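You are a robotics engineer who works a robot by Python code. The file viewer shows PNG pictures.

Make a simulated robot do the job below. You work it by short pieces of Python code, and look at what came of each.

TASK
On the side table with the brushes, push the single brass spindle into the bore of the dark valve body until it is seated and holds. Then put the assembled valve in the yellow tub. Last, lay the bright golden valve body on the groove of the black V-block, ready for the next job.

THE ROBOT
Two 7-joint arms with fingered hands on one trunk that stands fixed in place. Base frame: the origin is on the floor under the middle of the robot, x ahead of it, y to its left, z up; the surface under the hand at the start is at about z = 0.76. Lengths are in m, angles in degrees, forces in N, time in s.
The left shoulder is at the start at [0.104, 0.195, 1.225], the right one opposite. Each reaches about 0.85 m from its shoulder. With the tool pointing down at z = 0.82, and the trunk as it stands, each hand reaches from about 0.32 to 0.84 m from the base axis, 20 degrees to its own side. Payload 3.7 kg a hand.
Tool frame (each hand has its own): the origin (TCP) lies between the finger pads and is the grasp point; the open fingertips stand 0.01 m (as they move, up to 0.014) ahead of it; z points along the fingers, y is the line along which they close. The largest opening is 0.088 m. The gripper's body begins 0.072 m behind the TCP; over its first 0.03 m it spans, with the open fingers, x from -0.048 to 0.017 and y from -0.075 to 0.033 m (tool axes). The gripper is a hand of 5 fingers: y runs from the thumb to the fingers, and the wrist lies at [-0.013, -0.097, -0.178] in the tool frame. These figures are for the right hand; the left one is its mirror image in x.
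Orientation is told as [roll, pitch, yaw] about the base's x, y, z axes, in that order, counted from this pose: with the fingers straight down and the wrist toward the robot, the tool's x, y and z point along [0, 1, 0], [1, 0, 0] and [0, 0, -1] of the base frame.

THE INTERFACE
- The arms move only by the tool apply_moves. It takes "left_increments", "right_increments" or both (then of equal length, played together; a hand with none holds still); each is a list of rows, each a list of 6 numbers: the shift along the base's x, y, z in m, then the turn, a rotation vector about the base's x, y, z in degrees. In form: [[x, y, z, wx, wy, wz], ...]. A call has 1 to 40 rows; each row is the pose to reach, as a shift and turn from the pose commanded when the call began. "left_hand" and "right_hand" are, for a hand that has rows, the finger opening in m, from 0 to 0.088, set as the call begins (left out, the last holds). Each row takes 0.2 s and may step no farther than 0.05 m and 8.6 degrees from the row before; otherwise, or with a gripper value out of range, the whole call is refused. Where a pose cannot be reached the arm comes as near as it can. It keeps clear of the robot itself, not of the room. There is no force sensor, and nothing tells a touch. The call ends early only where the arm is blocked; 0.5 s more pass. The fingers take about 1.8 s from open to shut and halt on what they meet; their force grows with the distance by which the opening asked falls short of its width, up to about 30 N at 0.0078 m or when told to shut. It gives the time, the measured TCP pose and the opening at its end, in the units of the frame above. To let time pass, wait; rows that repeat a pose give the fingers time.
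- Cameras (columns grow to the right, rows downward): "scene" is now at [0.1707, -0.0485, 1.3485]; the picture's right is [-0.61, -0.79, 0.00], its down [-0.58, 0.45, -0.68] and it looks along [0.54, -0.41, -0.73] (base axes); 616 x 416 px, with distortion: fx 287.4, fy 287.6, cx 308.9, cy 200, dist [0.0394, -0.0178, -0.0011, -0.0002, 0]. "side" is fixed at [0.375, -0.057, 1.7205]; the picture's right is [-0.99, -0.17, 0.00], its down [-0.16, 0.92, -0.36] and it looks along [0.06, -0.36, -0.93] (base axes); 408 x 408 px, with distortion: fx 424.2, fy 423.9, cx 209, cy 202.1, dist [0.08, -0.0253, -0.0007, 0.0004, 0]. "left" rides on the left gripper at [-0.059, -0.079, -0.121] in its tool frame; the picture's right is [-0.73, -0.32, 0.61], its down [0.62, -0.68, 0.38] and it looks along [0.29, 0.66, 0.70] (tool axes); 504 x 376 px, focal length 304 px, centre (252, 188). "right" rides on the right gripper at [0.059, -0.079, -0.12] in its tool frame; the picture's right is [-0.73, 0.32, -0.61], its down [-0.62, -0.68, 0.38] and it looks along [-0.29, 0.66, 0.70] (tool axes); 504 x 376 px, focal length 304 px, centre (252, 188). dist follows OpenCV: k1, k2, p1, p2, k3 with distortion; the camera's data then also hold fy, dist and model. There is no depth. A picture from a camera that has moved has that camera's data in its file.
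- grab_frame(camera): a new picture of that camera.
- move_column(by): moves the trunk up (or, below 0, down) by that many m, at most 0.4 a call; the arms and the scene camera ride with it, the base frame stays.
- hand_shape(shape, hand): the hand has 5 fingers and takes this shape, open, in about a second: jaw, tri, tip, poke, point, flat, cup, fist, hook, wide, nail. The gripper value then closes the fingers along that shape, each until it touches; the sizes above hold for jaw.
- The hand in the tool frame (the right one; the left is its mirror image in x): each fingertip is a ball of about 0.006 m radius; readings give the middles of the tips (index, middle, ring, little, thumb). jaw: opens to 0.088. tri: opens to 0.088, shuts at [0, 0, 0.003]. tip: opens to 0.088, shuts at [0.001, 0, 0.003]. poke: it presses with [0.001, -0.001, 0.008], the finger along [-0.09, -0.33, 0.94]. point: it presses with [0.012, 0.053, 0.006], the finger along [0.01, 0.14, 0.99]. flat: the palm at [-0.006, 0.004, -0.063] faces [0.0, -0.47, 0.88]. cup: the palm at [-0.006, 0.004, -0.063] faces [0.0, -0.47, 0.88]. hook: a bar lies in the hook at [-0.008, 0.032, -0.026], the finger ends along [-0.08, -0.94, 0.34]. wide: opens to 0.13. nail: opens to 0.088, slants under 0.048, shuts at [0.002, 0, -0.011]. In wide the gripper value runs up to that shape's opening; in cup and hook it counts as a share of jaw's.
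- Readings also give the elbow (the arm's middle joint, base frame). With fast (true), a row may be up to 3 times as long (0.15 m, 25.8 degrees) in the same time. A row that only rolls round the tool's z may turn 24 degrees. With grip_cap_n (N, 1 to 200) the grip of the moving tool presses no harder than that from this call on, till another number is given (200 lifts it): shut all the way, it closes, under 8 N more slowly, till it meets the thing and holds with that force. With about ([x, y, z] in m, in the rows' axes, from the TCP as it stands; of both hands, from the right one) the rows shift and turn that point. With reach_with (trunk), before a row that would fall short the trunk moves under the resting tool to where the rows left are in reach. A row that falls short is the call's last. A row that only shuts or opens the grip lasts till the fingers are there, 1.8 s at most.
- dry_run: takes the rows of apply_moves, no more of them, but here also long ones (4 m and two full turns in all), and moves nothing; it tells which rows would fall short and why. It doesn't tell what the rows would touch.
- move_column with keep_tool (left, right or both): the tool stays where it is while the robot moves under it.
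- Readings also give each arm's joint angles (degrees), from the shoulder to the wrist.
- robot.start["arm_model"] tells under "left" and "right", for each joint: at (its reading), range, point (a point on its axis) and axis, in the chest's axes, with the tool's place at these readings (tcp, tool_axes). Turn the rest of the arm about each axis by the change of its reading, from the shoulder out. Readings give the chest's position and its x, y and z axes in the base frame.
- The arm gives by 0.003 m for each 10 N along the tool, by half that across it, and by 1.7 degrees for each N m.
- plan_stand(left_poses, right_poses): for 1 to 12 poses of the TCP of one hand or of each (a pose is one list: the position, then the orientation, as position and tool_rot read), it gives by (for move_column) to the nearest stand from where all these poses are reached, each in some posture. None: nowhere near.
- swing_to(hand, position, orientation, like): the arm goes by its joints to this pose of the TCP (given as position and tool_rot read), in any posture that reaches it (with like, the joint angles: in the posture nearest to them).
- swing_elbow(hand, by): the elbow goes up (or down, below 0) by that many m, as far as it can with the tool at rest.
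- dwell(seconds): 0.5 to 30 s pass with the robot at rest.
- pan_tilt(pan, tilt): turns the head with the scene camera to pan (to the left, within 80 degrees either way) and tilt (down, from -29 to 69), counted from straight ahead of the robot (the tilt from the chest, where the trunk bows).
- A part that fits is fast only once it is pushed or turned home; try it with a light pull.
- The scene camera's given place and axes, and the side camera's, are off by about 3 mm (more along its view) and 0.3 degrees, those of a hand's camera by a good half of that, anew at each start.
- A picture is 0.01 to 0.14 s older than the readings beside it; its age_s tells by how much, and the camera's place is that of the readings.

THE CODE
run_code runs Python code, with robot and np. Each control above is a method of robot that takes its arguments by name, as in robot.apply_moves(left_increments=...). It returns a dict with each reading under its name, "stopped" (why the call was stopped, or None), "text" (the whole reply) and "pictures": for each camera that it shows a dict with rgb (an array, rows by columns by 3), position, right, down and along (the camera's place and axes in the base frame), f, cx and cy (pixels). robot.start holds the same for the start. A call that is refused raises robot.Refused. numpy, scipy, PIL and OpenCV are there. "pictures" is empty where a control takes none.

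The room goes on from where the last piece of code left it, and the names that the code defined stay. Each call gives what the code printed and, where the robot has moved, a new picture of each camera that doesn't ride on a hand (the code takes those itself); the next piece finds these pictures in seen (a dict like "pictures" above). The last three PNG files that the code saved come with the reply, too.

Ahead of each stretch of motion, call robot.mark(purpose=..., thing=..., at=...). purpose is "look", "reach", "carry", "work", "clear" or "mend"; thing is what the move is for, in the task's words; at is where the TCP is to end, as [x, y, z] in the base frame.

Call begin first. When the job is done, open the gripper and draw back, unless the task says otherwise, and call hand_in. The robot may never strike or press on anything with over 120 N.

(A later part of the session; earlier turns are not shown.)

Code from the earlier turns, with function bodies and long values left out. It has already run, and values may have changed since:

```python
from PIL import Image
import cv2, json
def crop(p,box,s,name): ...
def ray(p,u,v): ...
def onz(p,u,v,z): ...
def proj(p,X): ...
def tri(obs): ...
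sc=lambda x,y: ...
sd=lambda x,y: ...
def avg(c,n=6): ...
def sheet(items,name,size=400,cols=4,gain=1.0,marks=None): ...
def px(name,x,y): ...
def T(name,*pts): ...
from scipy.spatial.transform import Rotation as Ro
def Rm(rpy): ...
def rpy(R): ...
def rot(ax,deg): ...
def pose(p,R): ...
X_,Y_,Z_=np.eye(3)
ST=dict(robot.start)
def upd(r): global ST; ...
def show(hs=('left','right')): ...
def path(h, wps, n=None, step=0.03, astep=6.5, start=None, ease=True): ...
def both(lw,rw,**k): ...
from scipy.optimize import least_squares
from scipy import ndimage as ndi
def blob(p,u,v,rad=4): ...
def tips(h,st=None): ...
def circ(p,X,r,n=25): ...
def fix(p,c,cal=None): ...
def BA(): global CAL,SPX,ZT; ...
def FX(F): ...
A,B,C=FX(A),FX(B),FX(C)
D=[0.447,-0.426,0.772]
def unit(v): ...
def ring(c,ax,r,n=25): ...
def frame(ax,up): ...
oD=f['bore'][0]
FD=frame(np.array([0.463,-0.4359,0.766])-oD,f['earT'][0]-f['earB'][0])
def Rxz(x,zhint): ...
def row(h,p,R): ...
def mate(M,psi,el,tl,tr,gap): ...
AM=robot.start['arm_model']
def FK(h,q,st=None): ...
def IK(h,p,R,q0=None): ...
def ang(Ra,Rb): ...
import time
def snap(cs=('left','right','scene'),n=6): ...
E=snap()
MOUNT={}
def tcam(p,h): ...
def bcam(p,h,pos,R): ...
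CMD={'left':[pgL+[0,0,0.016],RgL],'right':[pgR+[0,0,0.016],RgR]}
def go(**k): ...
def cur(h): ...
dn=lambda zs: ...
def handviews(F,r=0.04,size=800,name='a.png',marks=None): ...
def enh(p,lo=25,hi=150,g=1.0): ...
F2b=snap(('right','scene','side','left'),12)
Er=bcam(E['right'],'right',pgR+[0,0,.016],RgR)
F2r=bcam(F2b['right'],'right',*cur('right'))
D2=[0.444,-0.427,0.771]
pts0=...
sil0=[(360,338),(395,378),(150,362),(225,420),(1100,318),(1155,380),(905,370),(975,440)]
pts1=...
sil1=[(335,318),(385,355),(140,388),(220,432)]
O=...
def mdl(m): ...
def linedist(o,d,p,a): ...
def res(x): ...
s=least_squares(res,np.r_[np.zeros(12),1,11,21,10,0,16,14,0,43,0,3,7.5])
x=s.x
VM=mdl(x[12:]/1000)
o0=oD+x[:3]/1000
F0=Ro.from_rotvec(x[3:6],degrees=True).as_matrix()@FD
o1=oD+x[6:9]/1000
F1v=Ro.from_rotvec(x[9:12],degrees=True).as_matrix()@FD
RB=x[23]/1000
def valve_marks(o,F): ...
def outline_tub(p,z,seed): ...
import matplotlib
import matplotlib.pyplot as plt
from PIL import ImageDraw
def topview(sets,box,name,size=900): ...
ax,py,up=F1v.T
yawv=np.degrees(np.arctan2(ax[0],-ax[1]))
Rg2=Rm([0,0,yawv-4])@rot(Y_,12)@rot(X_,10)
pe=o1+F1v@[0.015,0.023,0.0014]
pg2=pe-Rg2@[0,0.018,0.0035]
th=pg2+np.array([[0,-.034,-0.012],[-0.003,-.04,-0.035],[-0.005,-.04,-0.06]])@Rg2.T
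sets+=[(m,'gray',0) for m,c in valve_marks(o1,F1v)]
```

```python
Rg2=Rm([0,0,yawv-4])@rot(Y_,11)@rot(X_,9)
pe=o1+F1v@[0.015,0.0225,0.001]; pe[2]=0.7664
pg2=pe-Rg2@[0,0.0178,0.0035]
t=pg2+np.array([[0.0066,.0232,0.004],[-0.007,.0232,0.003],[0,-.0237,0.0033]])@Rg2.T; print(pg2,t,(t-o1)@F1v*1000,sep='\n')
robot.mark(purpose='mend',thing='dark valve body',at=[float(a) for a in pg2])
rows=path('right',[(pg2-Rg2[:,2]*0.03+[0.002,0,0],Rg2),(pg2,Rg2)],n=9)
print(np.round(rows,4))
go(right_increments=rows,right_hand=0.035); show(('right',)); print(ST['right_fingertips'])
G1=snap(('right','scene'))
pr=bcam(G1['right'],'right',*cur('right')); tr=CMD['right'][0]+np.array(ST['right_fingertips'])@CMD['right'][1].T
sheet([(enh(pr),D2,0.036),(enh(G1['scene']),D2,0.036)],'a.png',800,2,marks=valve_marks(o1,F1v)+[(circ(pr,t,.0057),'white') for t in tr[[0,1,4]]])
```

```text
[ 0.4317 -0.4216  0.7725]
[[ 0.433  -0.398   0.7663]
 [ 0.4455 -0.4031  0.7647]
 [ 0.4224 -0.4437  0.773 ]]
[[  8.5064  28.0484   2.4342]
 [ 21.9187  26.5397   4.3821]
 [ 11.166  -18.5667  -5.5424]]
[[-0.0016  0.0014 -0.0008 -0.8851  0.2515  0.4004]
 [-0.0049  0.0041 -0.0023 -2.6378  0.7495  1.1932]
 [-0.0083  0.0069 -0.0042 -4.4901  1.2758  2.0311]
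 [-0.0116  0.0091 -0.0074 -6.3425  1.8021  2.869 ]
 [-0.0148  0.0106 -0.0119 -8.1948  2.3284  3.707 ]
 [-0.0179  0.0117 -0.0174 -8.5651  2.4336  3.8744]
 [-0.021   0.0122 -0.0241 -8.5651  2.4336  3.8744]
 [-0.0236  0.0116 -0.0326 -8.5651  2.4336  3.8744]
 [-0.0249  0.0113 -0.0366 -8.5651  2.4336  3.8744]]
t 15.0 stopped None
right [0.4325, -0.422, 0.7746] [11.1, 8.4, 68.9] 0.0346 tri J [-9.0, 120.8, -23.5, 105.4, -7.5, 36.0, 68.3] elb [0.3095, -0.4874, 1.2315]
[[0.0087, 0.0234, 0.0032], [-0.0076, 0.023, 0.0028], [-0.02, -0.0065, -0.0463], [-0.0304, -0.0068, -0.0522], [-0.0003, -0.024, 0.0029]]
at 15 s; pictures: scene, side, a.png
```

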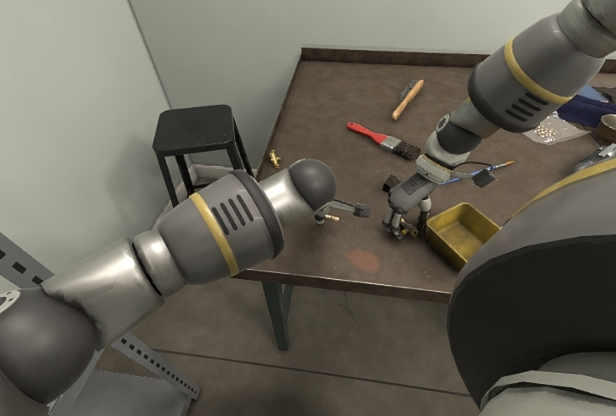

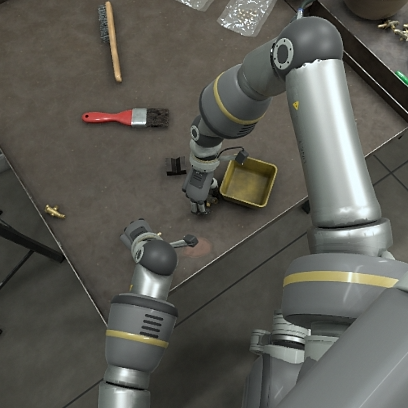

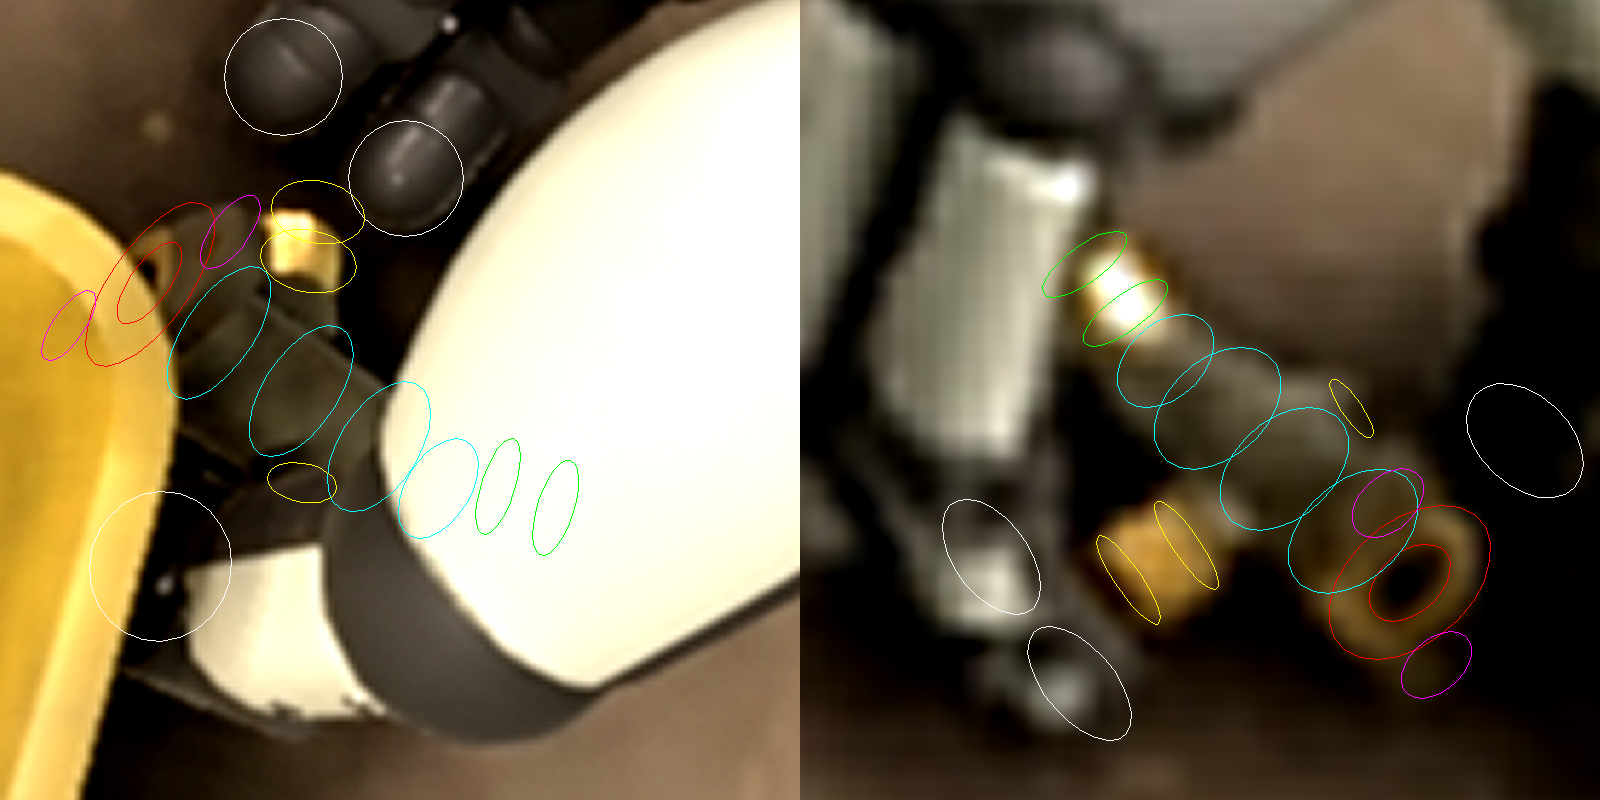

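```python
go(right_increments=dn([0]),right_hand=0,grip_cap_n=7); show(('right',)); print(ST['right_fingertips'])
G2=snap(('right','scene'))
pr=bcam(G2['right'],'right',*cur('right')); tr=CMD['right'][0]+np.array(ST['right_fingertips'])@CMD['right'][1].T
print((tr[[0,1,4]]-o1)@F1v*1000)
sheet([(enh(pr,5,140,1.3),D2,0.036),(enh(G2['scene'],5,140,1.3),D2,0.036)],'a.png',800,2,marks=valve_marks(o1,F1v)+[(circ(pr,t,.0057),'white') for t in tr[[0,1,4]]])
```

```text
t 16.3 stopped None
right [0.4325, -0.4208, 0.7745] [11.1, 8.4, 68.9] 0.0173 tri J [-9.0, 120.7, -23.5, 105.5, -7.6, 35.9, 68.2] elb [0.3058, -0.4888, 1.231]
[[0.0085, 0.0057, 0.0035], [-0.0068, 0.018, 0.003], [-0.02, -0.0065, -0.0463], [-0.0304, -0.0068, -0.0522], [0.0002, -0.0187, 0.0021]]
[[  5.1467  11.0338  -0.6196]
 [ 21.2955  21.4764   3.3553]
 [ 11.2695 -13.8849  -3.4092]]
at 16 s; pictures: scene, side, a.png
```

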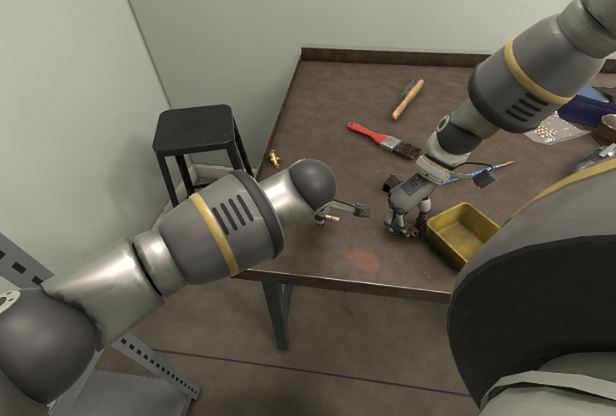

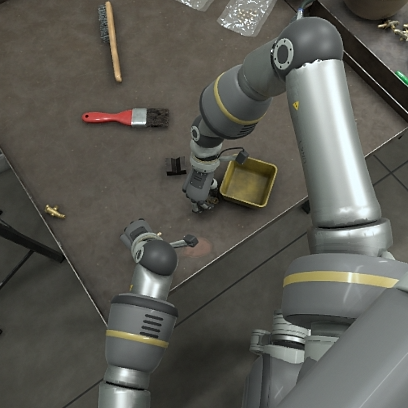

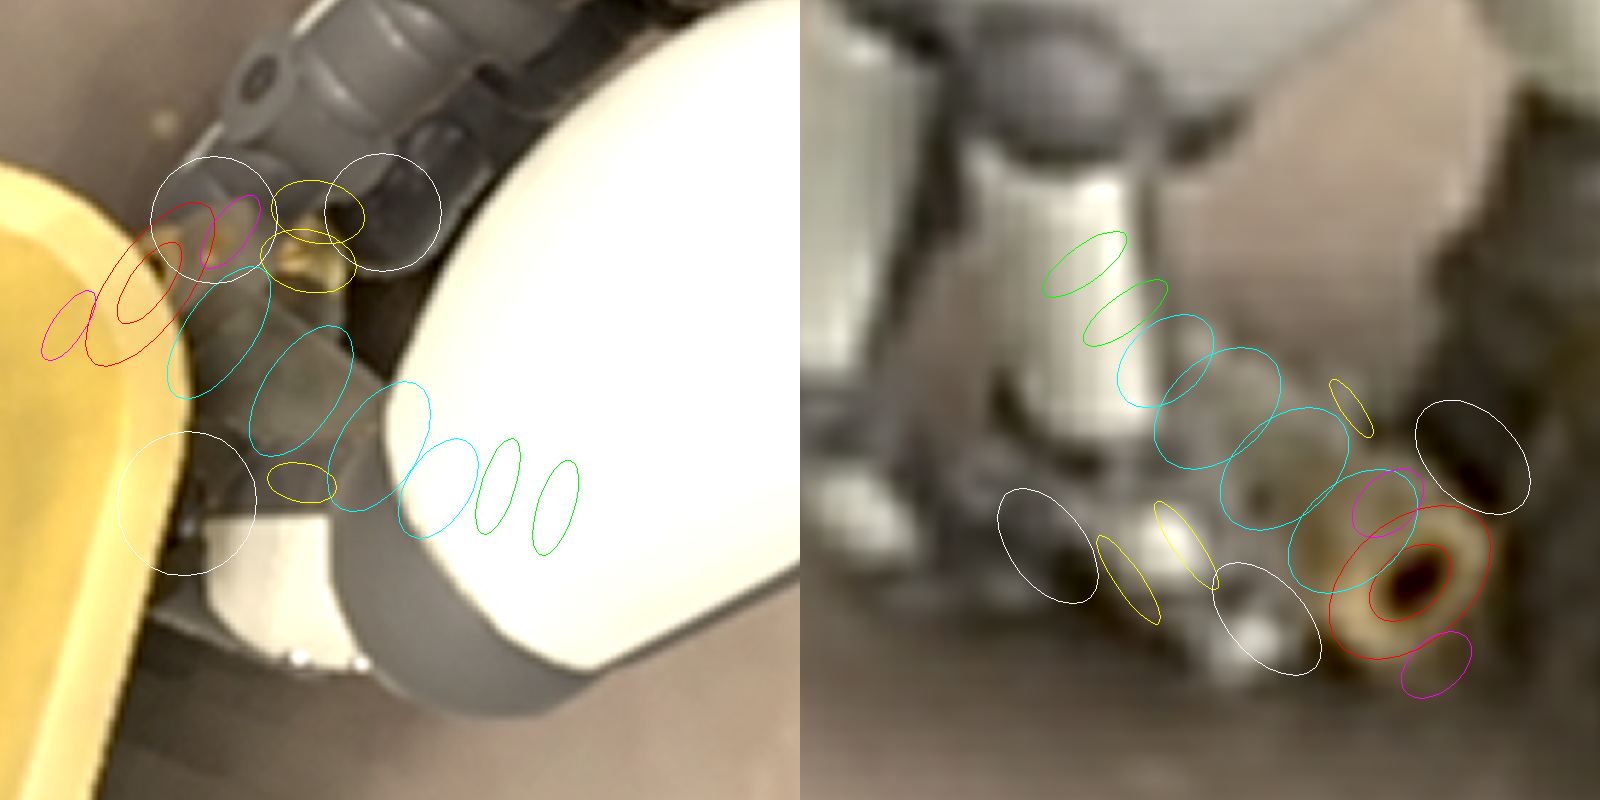

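```python
robot.mark(purpose='carry',thing='dark valve body',at=[0.447,-0.417,0.82])
u=unit([0.3,0.1,1])
go(right_increments=[list(u*d)+[0,0,0] for d in(0.001,.006,.014,.022,.031,.04,.048)],right_hand=0,grip_cap_n=18); show(('right',)); print(ST['right_fingertips'])
G3=snap()
oT=(o1-pg2-[0,0,.002])@Rg2; FT=Rg2.T@F1v; print(oT,FT)
pr=tcam(G3['right'],'right')
sheet([(enh(pr,5,170,1.3),[0.005,0,0.003],0.036)],'a.png',900,1,marks=valve_marks(oT,FT))
pc,Rc=cur('right')
sheet([(enh(G3['scene'],5,170,1.3),pc,0.04)],'b.png',700,1,marks=valve_marks(pc+Rc@oT,Rc@FT))
```

```text
t 18.2 stopped None
right [0.4445, -0.4177, 0.819] [11.1, 8.6, 68.9] 0.0109 tri J [-2.1, 126.0, -26.7, 107.7, -5.6, 39.5, 70.5] elb [0.3039, -0.473, 1.2648]
[[0.0101, 0.0052, 0.0022], [-0.008, 0.0119, 0.0013], [-0.0207, -0.0036, -0.054], [-0.0302, -0.0052, -0.0597], [-0.0009, -0.0134, 0.0033]]
[ 0.0121 -0.0051  0.0023] [[-0.9927  0.0971 -0.0713]
 [ 0.0817  0.9775  0.1947]
 [ 0.0886  0.1875 -0.9783]]
at 18 s; pictures: scene, side, a.png, b.png
```

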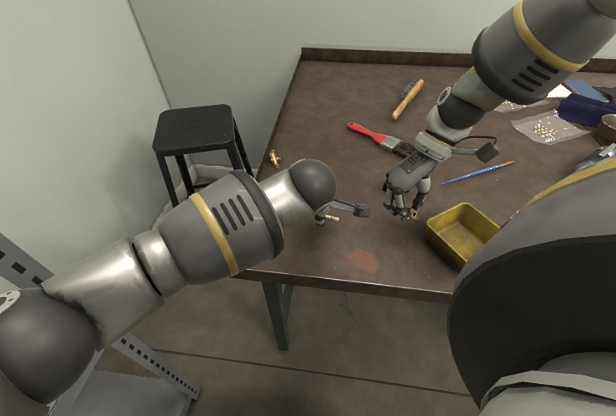

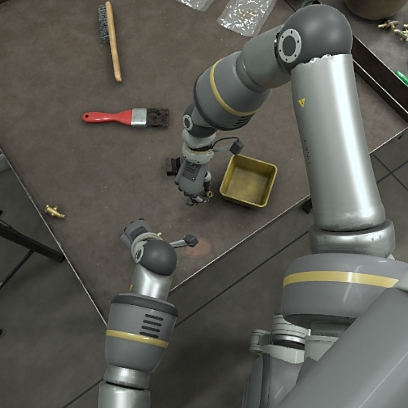

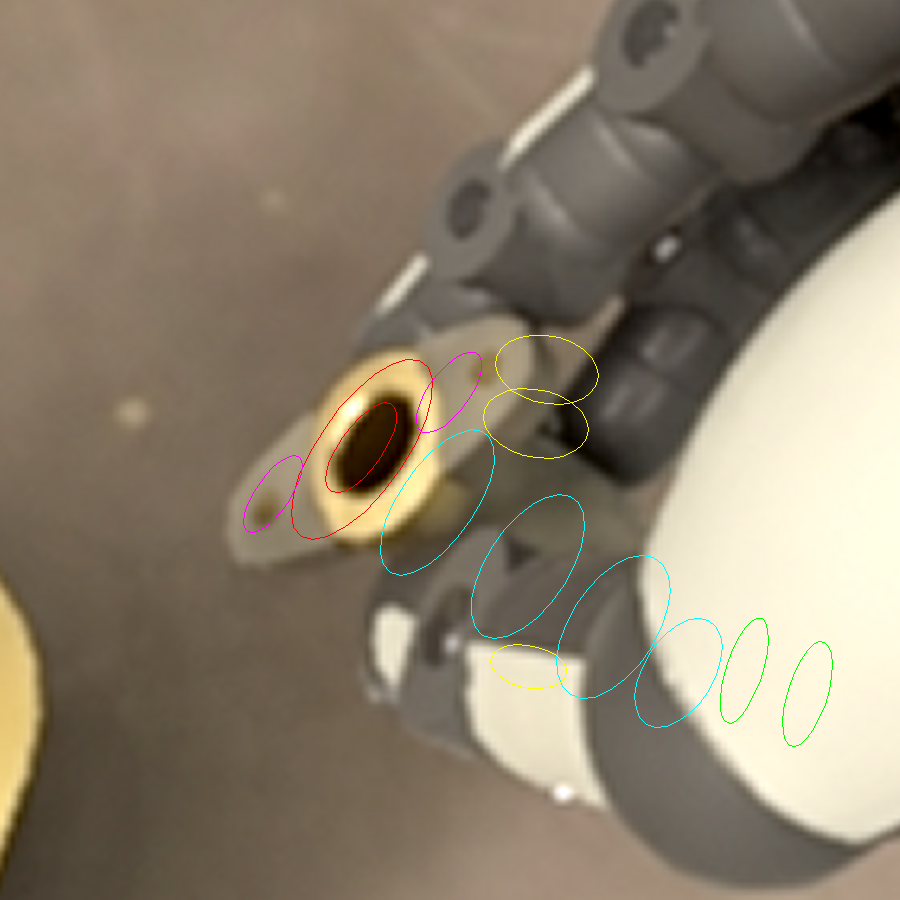

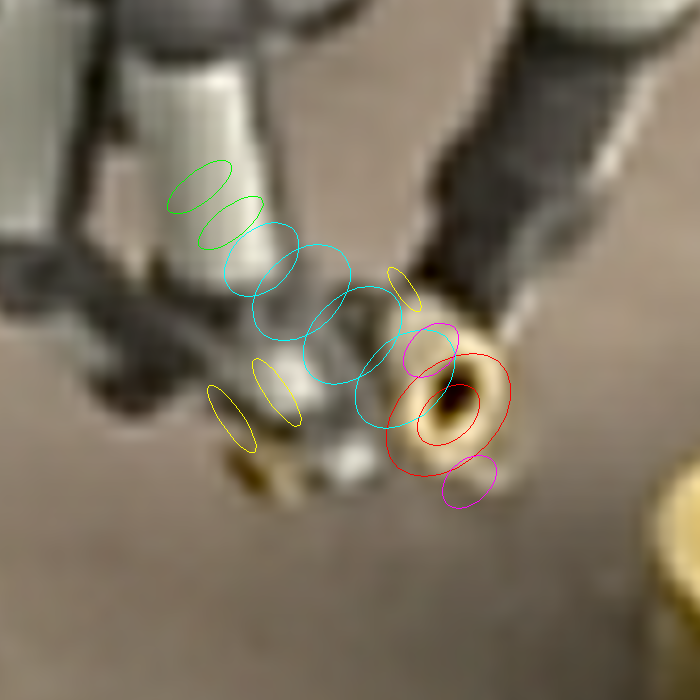

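```python
def samp(img,uv): return ndi.map_coordinates(img,[uv[...,1],uv[...,0]],order=3,mode='nearest')
def lin(p,ch=None):
    g=(p['rgb']/255.)
    return g.mean(2) if ch is None else g@np.array(ch)
def edges(img,uv,nrm,sign,w=2.5):
    s=np.linspace(-w,w,int(w*20)+1); P_=uv[:,None,:]+s[None,:,None]*nrm[:,None,:]
    v=samp(img,P_); g=ndi.gaussian_filter1d(v,4,axis=1,order=1)*10
    g=np.abs(g) if sign==0 else g*sign
    k=g.argmax(1); ok=(k>1)&(k<len(s)-2)
    return uv+s[k][:,None]*nrm,g.max(1),ok
def ring_edges(p,img,c,ax,r,sign,n=36,w=2.5):
    X=ring(c,ax,r,n+1)[:-1]; uv=proj(p,X); t=np.roll(uv,-1,0)-np.roll(uv,1,0); nr=np.c_[t[:,1],-t[:,0]]; nr/=np.linalg.norm(nr,axis=1)[:,None]
    nr*=np.sign(((uv-uv.mean(0))*nr).sum(1))[:,None]
    return edges(img,uv,nr,sign,w)
def ring_res(p,pts,c,ax,r):
    uv=proj(p,ring(c,ax,r,241)); a=uv[:-1]; d=uv[1:]-a
    k=np.argmin(((pts[:,None]-(a+d/2)[None])**2).sum(2),1); e=pts-a[k]
    return (e[:,0]*d[k,1]-e[:,1]*d[k,0])/np.linalg.norm(d[k],axis=1)
G3=snap(n=12); pr=tcam(G3['right'],'right')
hT=px('a.png',483,372)[1:]; hB=px('a.png',265,513)[1:]; bc=px('a.png',375,443)[1:]
oi,di=ray(pr,*bc); o=oi+di*0.145; Fv=rot(Y_,22)@FT
def fit0(x):
    F=Ro.from_rotvec(x[3:6]).as_matrix()@Fv; oo=x[:3]
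    pts=np.array([px('a.png',*q)[1:] for q in[(405,350),(345,378),(313,450),(322,515),(360,541),(410,525),(438,470),(433,385)]])
    return np.r_[(proj(pr,[oo,oo+F@VM['earT'],oo+F@VM['earB']])-[bc,hT,hB]).ravel(),ring_res(pr,pts,oo,F[:,0],x[6])]
s=least_squares(fit0,np.r_[o,0,0,0,.008],x_scale=[.001]*3+[.02]*3+[.001]); oV=s.x[:3]; FV=Ro.from_rotvec(s.x[3:6]).as_matrix()@Fv
print(oV,FV,s.x[6],s.fun.round(1))
pc,Rc=cur('right')
sheet([(enh(pr,5,200,1.2),[0.005,0,0.003],0.03)],'a3.png',900,1,marks=valve_marks(oV,FV))
sheet([(enh(G3['scene'],5,170,1.3),pc,0.04),(enh(fix(avg('side'),'side'),5,170,1.3),pc,0.04)],'b.png',700,2,marks=valve_marks(pc+Rc@oV,Rc@FV))
print('tips in valve frame',(np.array(ST['right_fingertips'])[[0,1,4]]-oV)@FV*1000)
```

```text
[ 0.0192 -0.0172 -0.0194] [[-0.8492  0.5243 -0.0628]
 [ 0.4925  0.8294  0.2636]
 [ 0.1903  0.193  -0.9626]] 0.0061725063937439146 [ 0.1  0.4  0.3 -0.1  0.3 -0.1  0.4 -0.5 -0.1  0.2 -0.4  0.5  0.1 -0.3]
tips in valve frame [[ 22.9028  17.9369 -14.2858]
 [ 41.4027  13.8307 -10.517 ]
 [ 23.2923  -3.0446 -19.5577]]
at 18 s; pictures: a3.png, b.png
```

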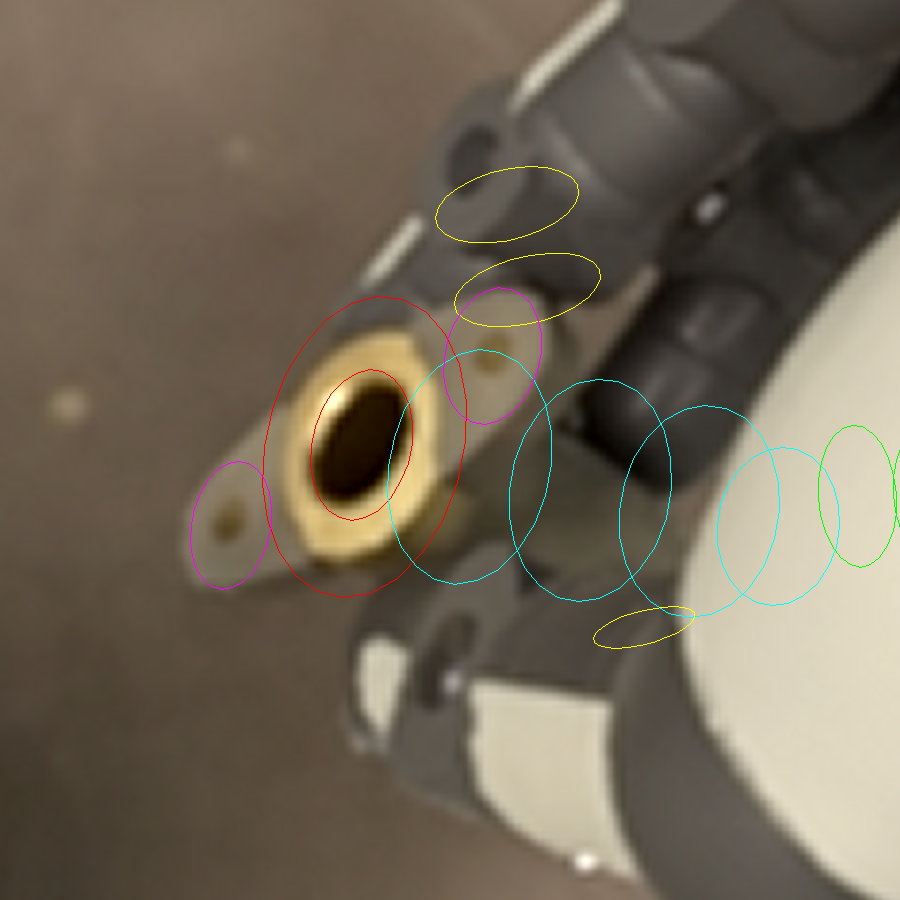

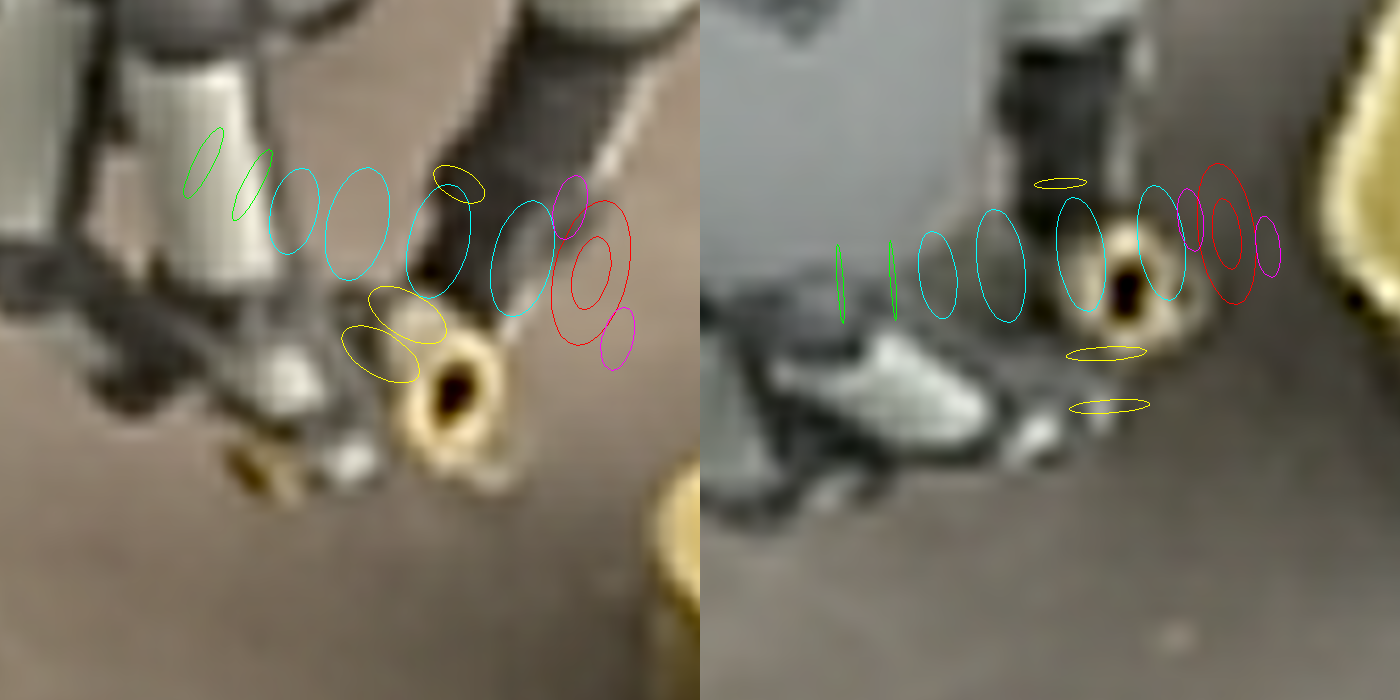

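```python
prb=bcam(G3['right'],'right',pc,Rc)
Xb,e=tri([(prb,*bc),px('b.png',453,393)]); oV=(Xb-pc)@Rc; print(oV,e)
img=lin(pr)
def fit1(x):
    F=Ro.from_rotvec(x[3:6]).as_matrix()@Fv; oo=x[:3]
    return np.r_[(proj(pr,[oo+F@[x[9],0,x[7]],oo+F@[x[9],0,-x[7]]])-[hT,hB]).ravel(),ring_res(pr,po,oo,F[:,0],x[6]),ring_res(pr,pi_,oo,F[:,0],x[8])*.5,(oo-oV)@di*3000,x[9]*1000]
po=np.array([px('a3.png',*q)[1:] for q in[(395,331),(350,340),(310,378),(287,435),(283,480),(330,560),(370,558),(410,525),(435,480),(440,420)]])
pi_=np.array([px('a3.png',*q)[1:] for q in[(390,378),(412,420),(400,465),(370,495),(335,502),(315,470),(322,435)]])
s=least_squares(fit1,np.r_[oV,0,0,0,.0075,.012,.004,0],x_scale=[.001]*3+[.02]*3+[.001]*4); oV=s.x[:3]; FV=Ro.from_rotvec(s.x[3:6]).as_matrix()@Fv
print(oV,FV,s.x[6:],s.fun.round(1))
sheet([(enh(pr,5,200,1.2),[0.005,0,0.003],0.03)],'a4.png',900,1,marks=valve_marks(oV,FV))
sheet([(enh(G3['scene'],5,170,1.3),pc,0.04),(enh(fix(avg('side'),'side'),5,170,1.3),pc,0.04)],'b4.png',700,2,marks=valve_marks(pc+Rc@oV,Rc@FV))
print('tips in valve frame',(np.array(ST['right_fingertips'])[[0,1,4]]-oV)@FV*1000)
```

```text
[ 0.0122 -0.0057 -0.0007] [0.0002, 0.0002]
[ 0.0122 -0.0059 -0.0005] [[-0.8629  0.5003 -0.0722]
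 [ 0.4636  0.8403  0.2811]
 [ 0.2013  0.2091 -0.957 ]] [ 0.0073  0.0123  0.0042 -0.0005] [ 0.2 -0.1  0.2 -0.1  0.1 -0.2  0.  -0.  -0.  -0.1  0.1  0.1  0.3 -0.4
  0.4  0.4 -0.  -0.6 -0.2  0.1 -0.2 -0.  -0.5]
tips in valve frame [[  7.4872   8.8513   0.6501]
 [ 26.0299   5.2379   4.7022]
 [  8.5764 -12.0504  -4.8366]]
at 18 s; pictures: a4.png, b4.png
```

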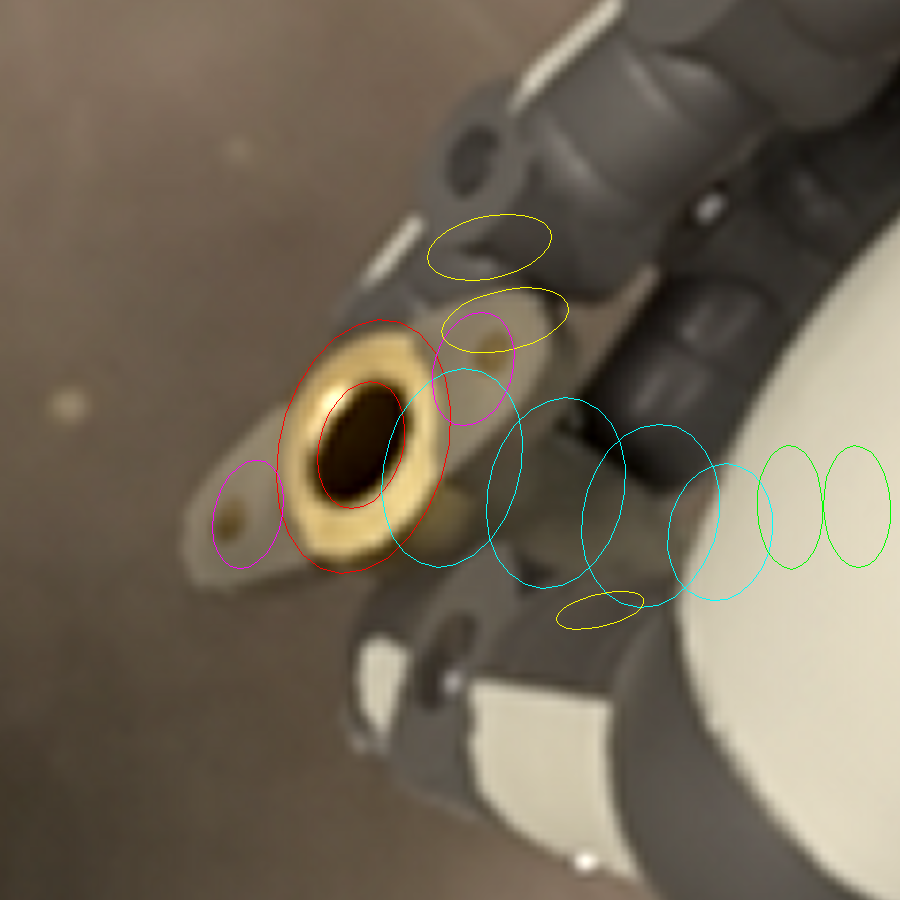

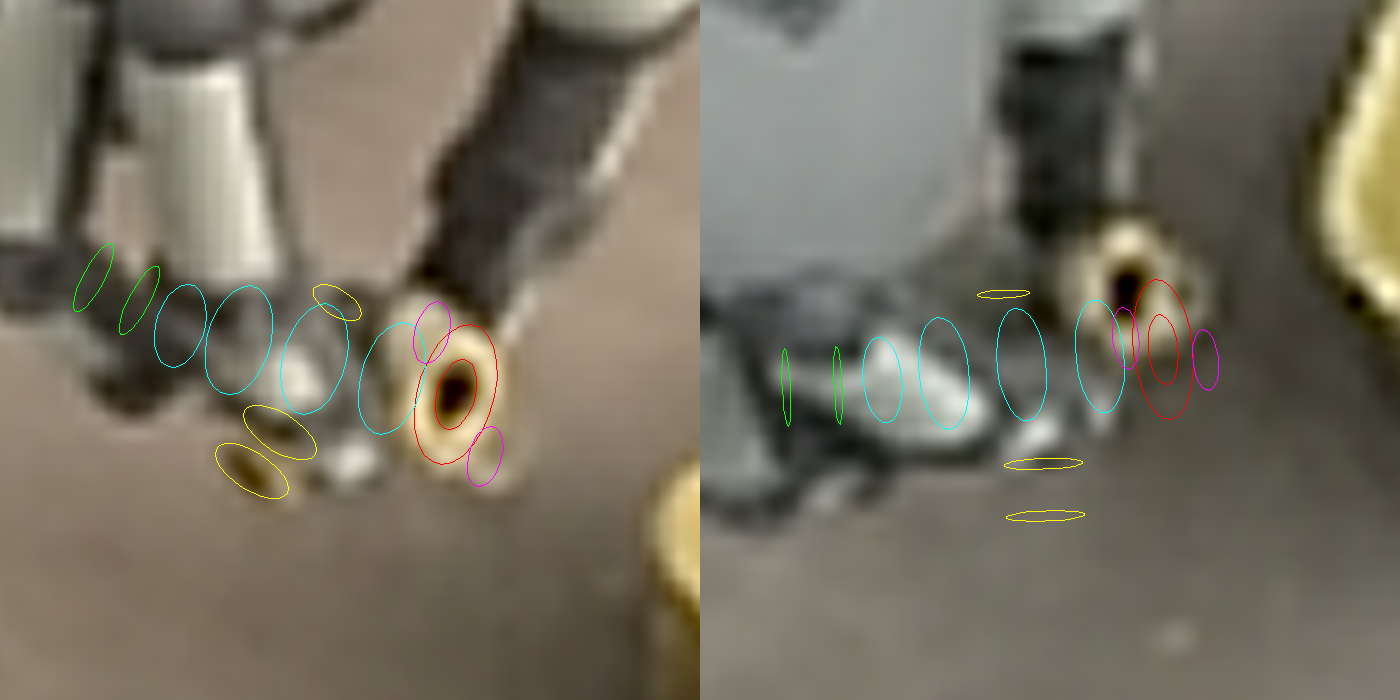

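```python
pcl,Rcl=cur('left'); pl=tcam(G3['left'],'left')
Sx=pcl+Rcl@[-0.018,0,-0.006]
sheet([(enh(bcam(G3['left'],'left',pcl,Rcl),5,220,1.2),Sx,0.028),(enh(G3['scene'],5,255),Sx,0.028),(enh(prb,5,220,1.2),Sx,0.028),(enh(F2r,5,220,1.2),Sx,0.028)],'a.png',750,2)
crop(G3['right'],(0,0,504,376),2,'right.png');crop(G3['left'],(0,0,504,376),2,'left.png')
print(ST['left_fingertips'],ST['left_grip_width'])
```

```text
[[-0.0046, 0.0067, -0.0114], [0.0074, -0.0016, -0.0485], [0.0213, -0.0043, -0.0531], [0.0304, -0.0044, -0.0576], [-0.0019, -0.0085, -0.0104]] 0.0019
at 18 s; pictures: a.png, right.png, left.png
```

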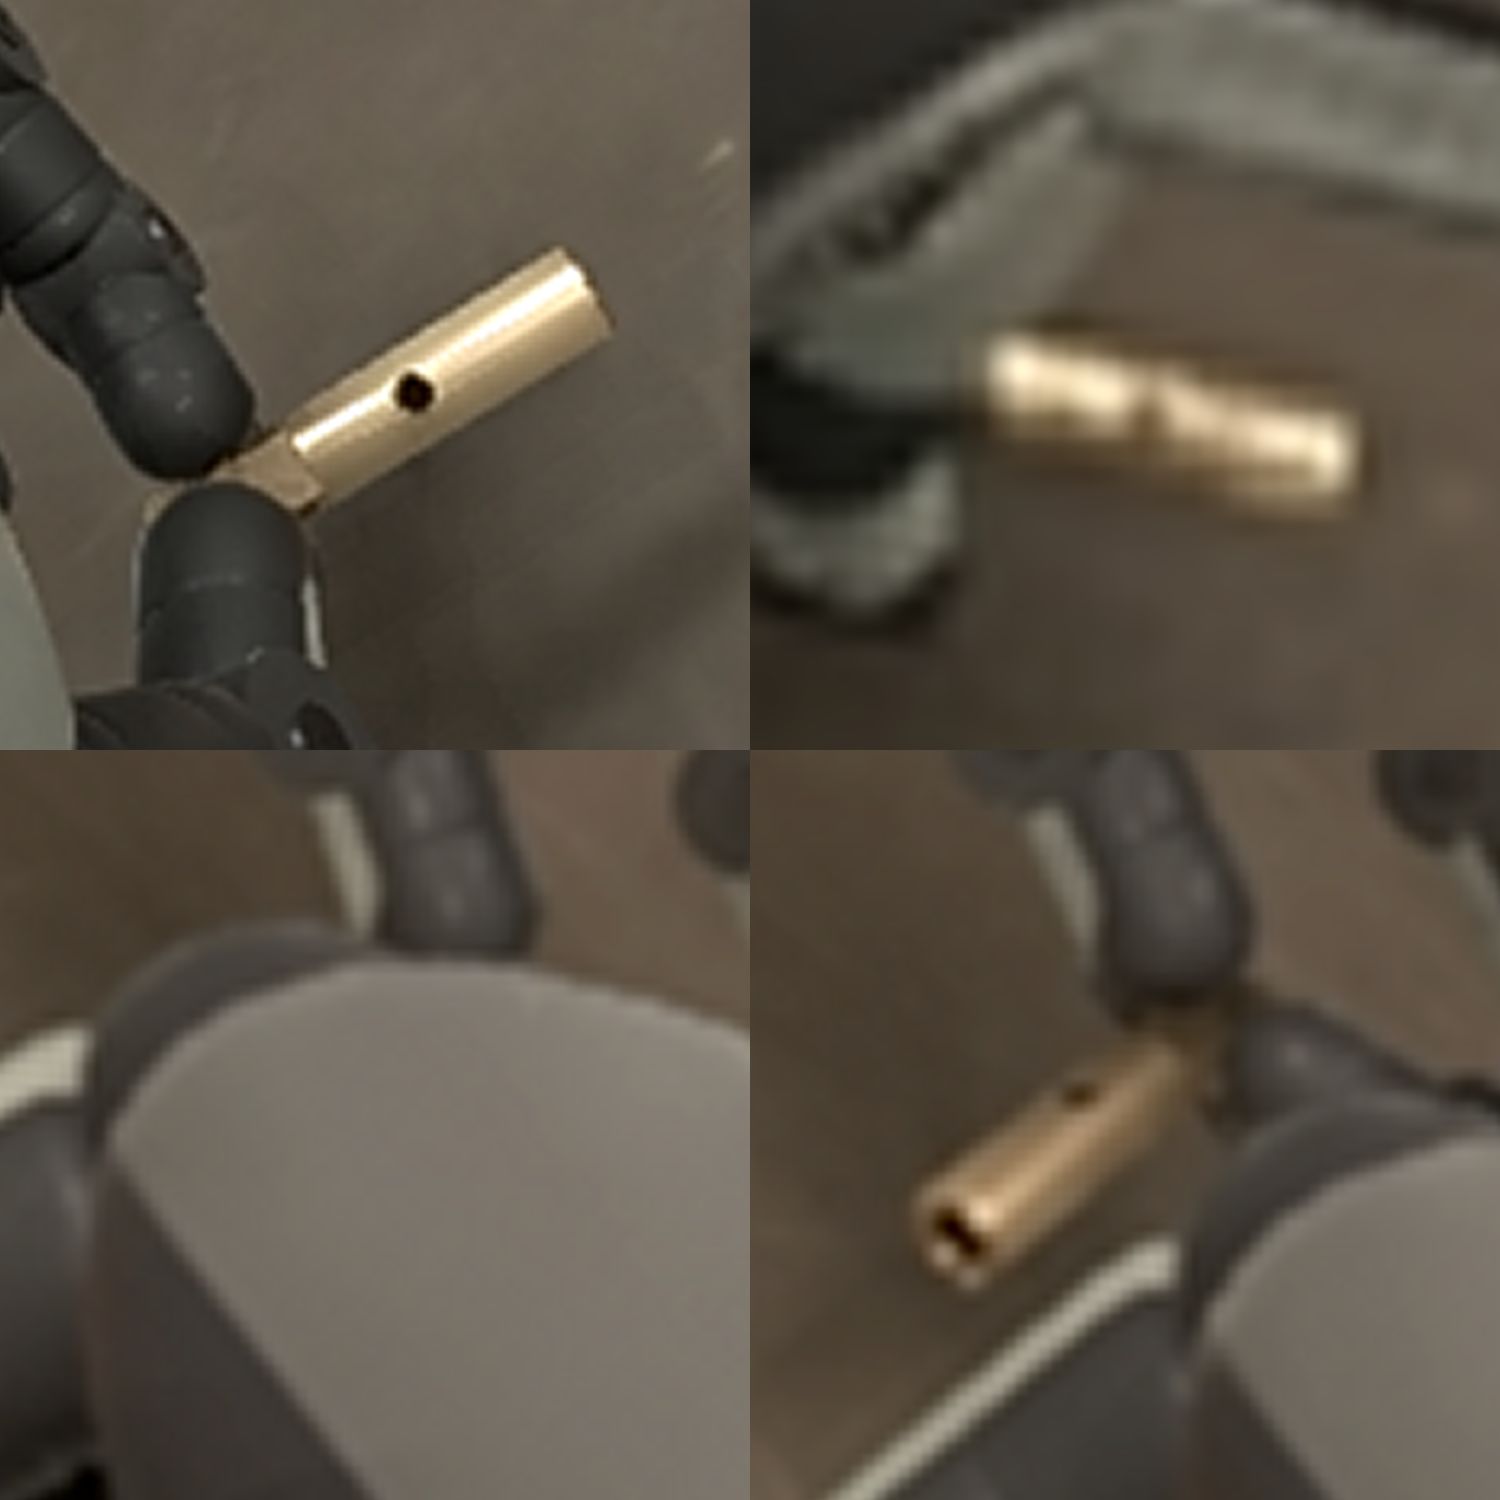

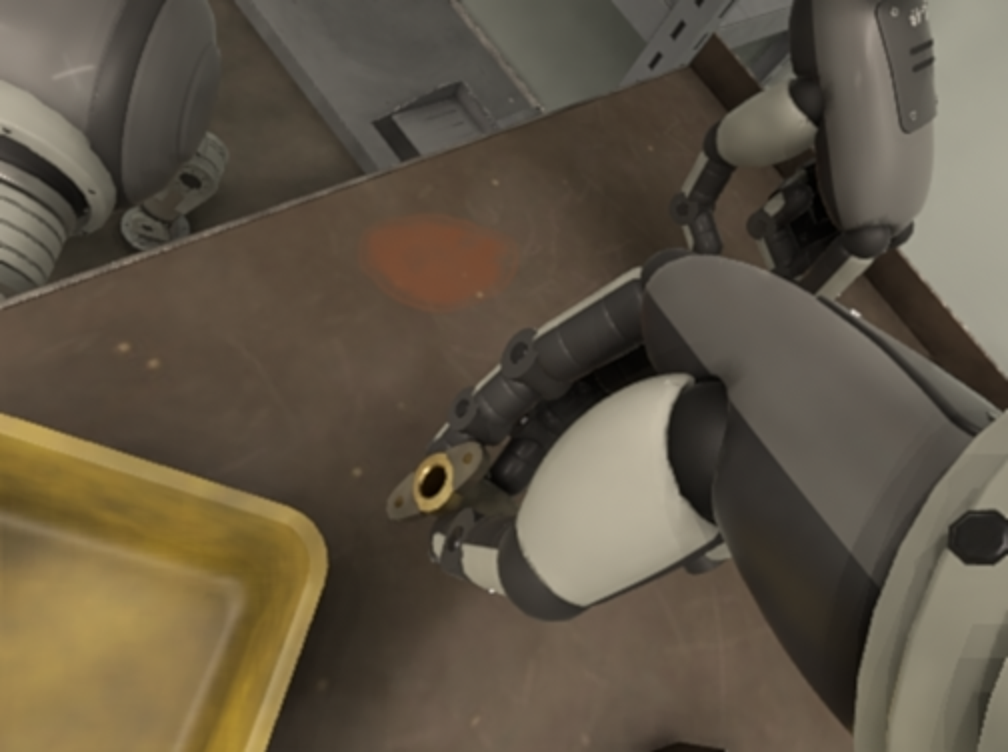

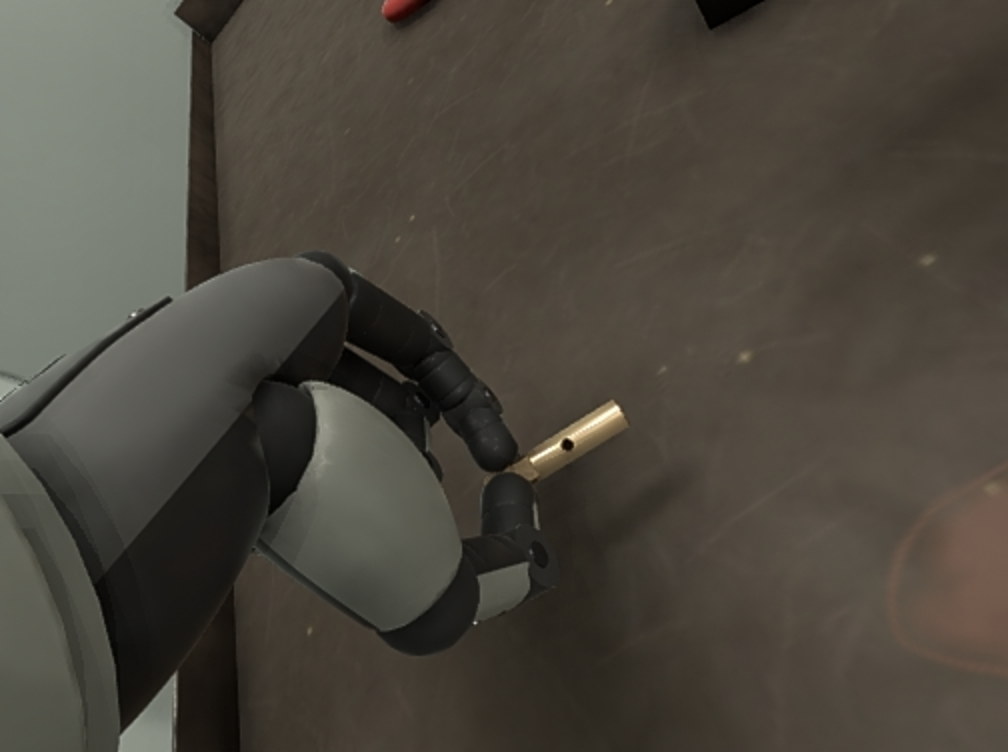

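```python
sil=[ray(*px('a.png',*q)) for q in[(330,387),(545,255),(340,492),(605,338),(1010,1135),(925,1200),(1110,1165),(1000,1268),(1100,348),(1330,400),(1080,455),(1320,512)]]
ws=[1]*4+[.6]*4+[.2]*4
ends=[(ray(*px('a.png',585,290)),1),(ray(*px('a.png',957,1240)),.7),(ray(*px('a.png',1357,458)),.3)]
def fs(x):
    a=unit([-1,x[3],x[4]]); e=pcl+Rcl@x[:3]; ab=Rcl@a
    return np.r_[[(linedist(c,d,e,ab)-x[5])*w for (c,d),w in zip(sil,ws)],np.concatenate([np.cross(e-c,d)*w for (c,d),w in ends])]*1000
s=least_squares(fs,[-.034,0,-.006,0,0,.0038],x_scale=[.001]*3+[.02]*2+[.001]); print(s.x,s.fun.round(1))
eS=s.x[:3]; aS=unit([-1,s.x[3],s.x[4]]); RS=s.x[5]; print(eS,aS,'grip pt',eS-0.031*aS)
def sp_marks(e,a,r=None): return [(ring(e-t*a,a,r or RS),'red') for t in(0,.012,.025,.038)]
sheet([(enh(bcam(G3['left'],'left',pcl,Rcl),5,220,1.2),Sx,0.028),(enh(G3['scene'],5,255),Sx,0.028),(enh(F2r,5,220,1.2),Sx,0.028)],'a5.png',550,3,marks=sp_marks(pcl+Rcl@eS,Rcl@aS))
```

```text
[-0.0338 -0.0014  0.0003  0.0396  0.2971  0.0036] [-0.1  0.1 -0.1  0.1 -0.2  0.1 -0.2 -0.   0.1  0.2  0.1  0.   0.1 -0.2
  0.2 -0.2  0.2  0.1 -0.5  0.2 -0.4]
[-0.0338 -0.0014  0.0003] [-0.9579  0.0379  0.2846] grip pt [-0.0041 -0.0026 -0.0085]
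at 18 s; pictures: a5.png
```

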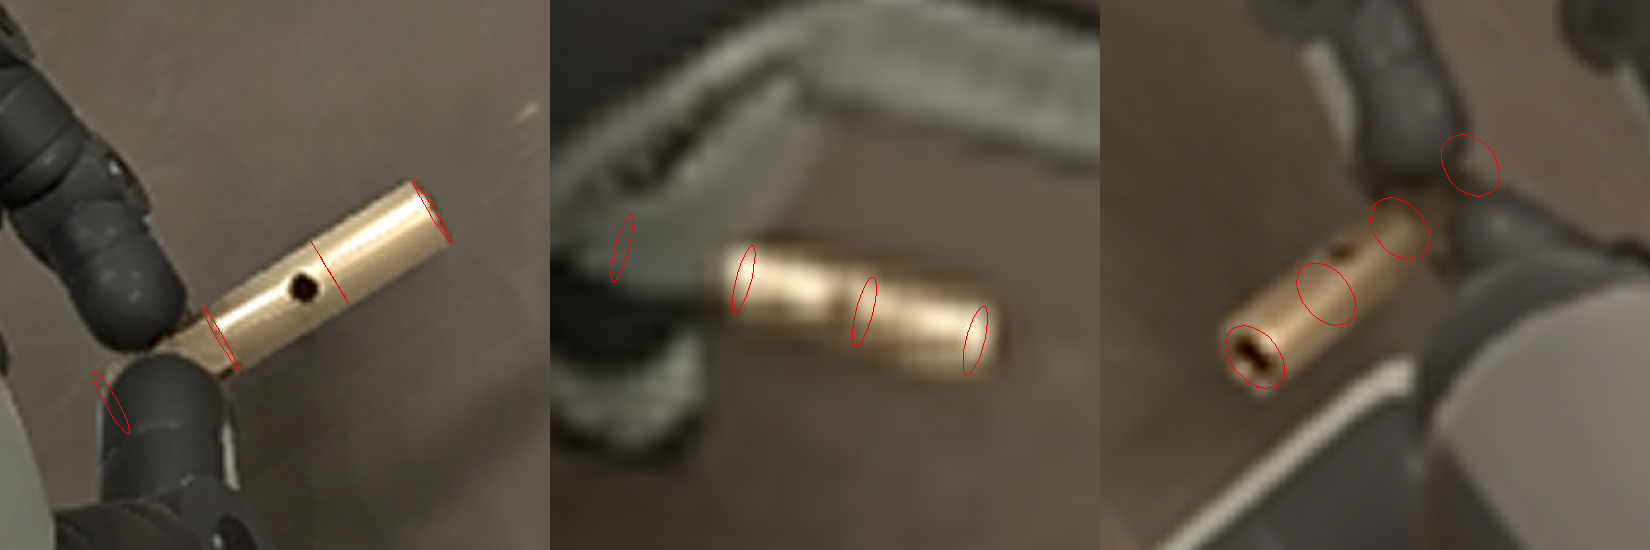

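```python
def rod(a,th):
    K=np.array([[0,-a[2],a[1]],[a[2],0,-a[0]],[-a[1],a[0],0]]); return np.eye(3)+np.sin(th)*K+(1-np.cos(th))*K@K
AMn={h:dict(ax=[unit(a) for a in AM[h]['axis']],pt=np.array(AM[h]['point']),at=np.array(AM[h]['at']),lo=np.array(AM[h]['range'])[:,0],hi=np.array(AM[h]['range'])[:,1],tcp=np.array(AM[h]['tcp']),T=np.array(AM[h]['tool_axes']).T) for h in('left','right')}
def fk(h,q):
    m=AMn[h]; Rr=np.array(ST['chest axes']).T; t=np.array(ST['chest position']); P_=[];A_=[]
    for i in range(7):
        p=m['pt'][i]; P_.append(Rr@p+t); A_.append(Rr@m['ax'][i]); Ri=rod(m['ax'][i],np.radians(q[i]-m['at'][i])); t=Rr@(p-Ri@p)+t; Rr=Rr@Ri
    return Rr@m['tcp']+t,Rr@m['T'],np.array(P_),np.array(A_)
def ik(h,p,R,q0=None,it=30):
    m=AMn[h]; q=np.array(ST[h+'_joint angles'] if q0 is None else q0,float)
    for k in range(it):
        a,b,P_,A_=fk(h,q); E_=R@b.T; e=np.r_[p-a,.2*Ro.from_matrix(E_).as_rotvec()]
        J=np.vstack([np.cross(A_,a-P_).T,.2*A_.T]); Ji=J.T@np.linalg.inv(J@J.T+1e-4*np.eye(6))
        g=np.radians(np.clip(30-(q-m['lo']),0,None)-np.clip(30-(m['hi']-q),0,None))*.3*(k<it-4)
        dq=np.degrees(Ji@e+(np.eye(7)-Ji@J)@g); dq*=min(1,12/np.abs(dq).max()); q=np.clip(q+dq,m['lo'],m['hi'])
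    return q,np.linalg.norm(e),np.minimum(q-m['lo'],m['hi']-q).min(),P_
HS=np.array([(0,-.025,-.02,.01),(0,-.033,-.045,.016),(-.003,-.035,-.07,.02),(.008,.022,-.02,.009),(.008,.032,-.04,.01),(.008,.035,-.065,.012),(-.025,.01,-.05,.022),(-.014,0,-.08,.035),(-.014,-.035,-.105,.036),(-.013,-.06,-.135,.045),(-.013,-.097,-.178,.05),(.065,-.088,-.13,.028),(.03,-.08,-.135,.02)])
def spheres(h,p,R,P_=None):
    S=HS.copy()
    if h=='left': S[:,0]*=-1
    S[:,:3]=p+S[:,:3]@R.T
    if P_ is not None: S=np.vstack([S]+[np.r_[P_[5]+(P_[3]-P_[5])*t,r] for t,r in((.15,.045),(.3,.045),(.5,.06),(.7,.065),(1,.06))])
    return S
def gap(S1,S2): return (np.linalg.norm(S1[:,None,:3]-S2[None,:,:3],axis=2)-S1[:,None,3]-S2[None,:,3]).min()
def align(a,b):
    a=unit(a);b=unit(b); v=np.cross(a,b); s=np.linalg.norm(v)
    return np.eye(3) if s<1e-9 else rod(v/s,np.arctan2(s,a@b))
nV=unit([0.89,-0.32,-0.27])
def mate2(M,az,el,rl,rr,g):
    u=np.array([np.cos(np.radians(el))*np.cos(np.radians(az)),np.cos(np.radians(el))*np.sin(np.radians(az)),np.sin(np.radians(el))])
    RR=rot(u,rr)@align(Rc@nV,u)@Rc; RL=rot(u,rl)@align(Rcl@aS,-u)@Rcl
    return (M+g*u-RL@eS,RL),(M-RR@oV,RR),u
rng=np.random.default_rng(0); out=[]; t0=time.time()
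while time.time()-t0<40:
    M=np.array([rng.uniform(.52,.62),rng.uniform(-.32,-.2),rng.uniform(.83,.92)])
    if (M[0]-.68-M[1])/1.414<.06: continue
    az,el,rl,rr=rng.uniform(50,150),rng.uniform(0,50),rng.uniform(-70,70),rng.uniform(-70,70)
    a,b,u=mate2(M,az,el,rl,rr,-0.025); S1=spheres('left',*a);S2=spheres('right',*b)
    if gap(S1[2:],S2[2:])<.02 or min((S1[:,2]-S1[:,3]).min(),(S2[:,2]-S2[:,3]).min())<.80: continue
    tl_,tr_=ang(a[1],Rcl),ang(b[1],Rc)
    if tl_+tr_>160: continue
    ql,e1,ml,Pl=ik('left',*a)
    if e1>.001 or ml<8: continue
    qr,e2,mr,Pr=ik('right',*b)
    if e2>.001 or mr<8: continue
    gp=gap(spheres('left',*a,Pl)[2:],spheres('right',*b,Pr)[2:])
    cl=a[0]+a[1]@MOUNT['left']['position']-M; cr=b[0]+b[1]@MOUNT['right']['position']-M
    sep=np.degrees(np.arccos(unit(cl-u*(cl@u))@unit(cr-u*(cr@u))))
    out.append((tl_+tr_-2*min(ml,mr,20)-.4*el,M.round(3),np.round([az,el,rl,rr]),round(tl_),round(tr_),round(ml),round(mr),round(gp,3),round(sep),ql.round(),qr.round()))
out.sort(key=lambda o:o[0]); print(len(out))
for o in out[:14]: print(*o[1:])
```

```text
0
at 18 s; pictures: none, as the robot has not moved
```

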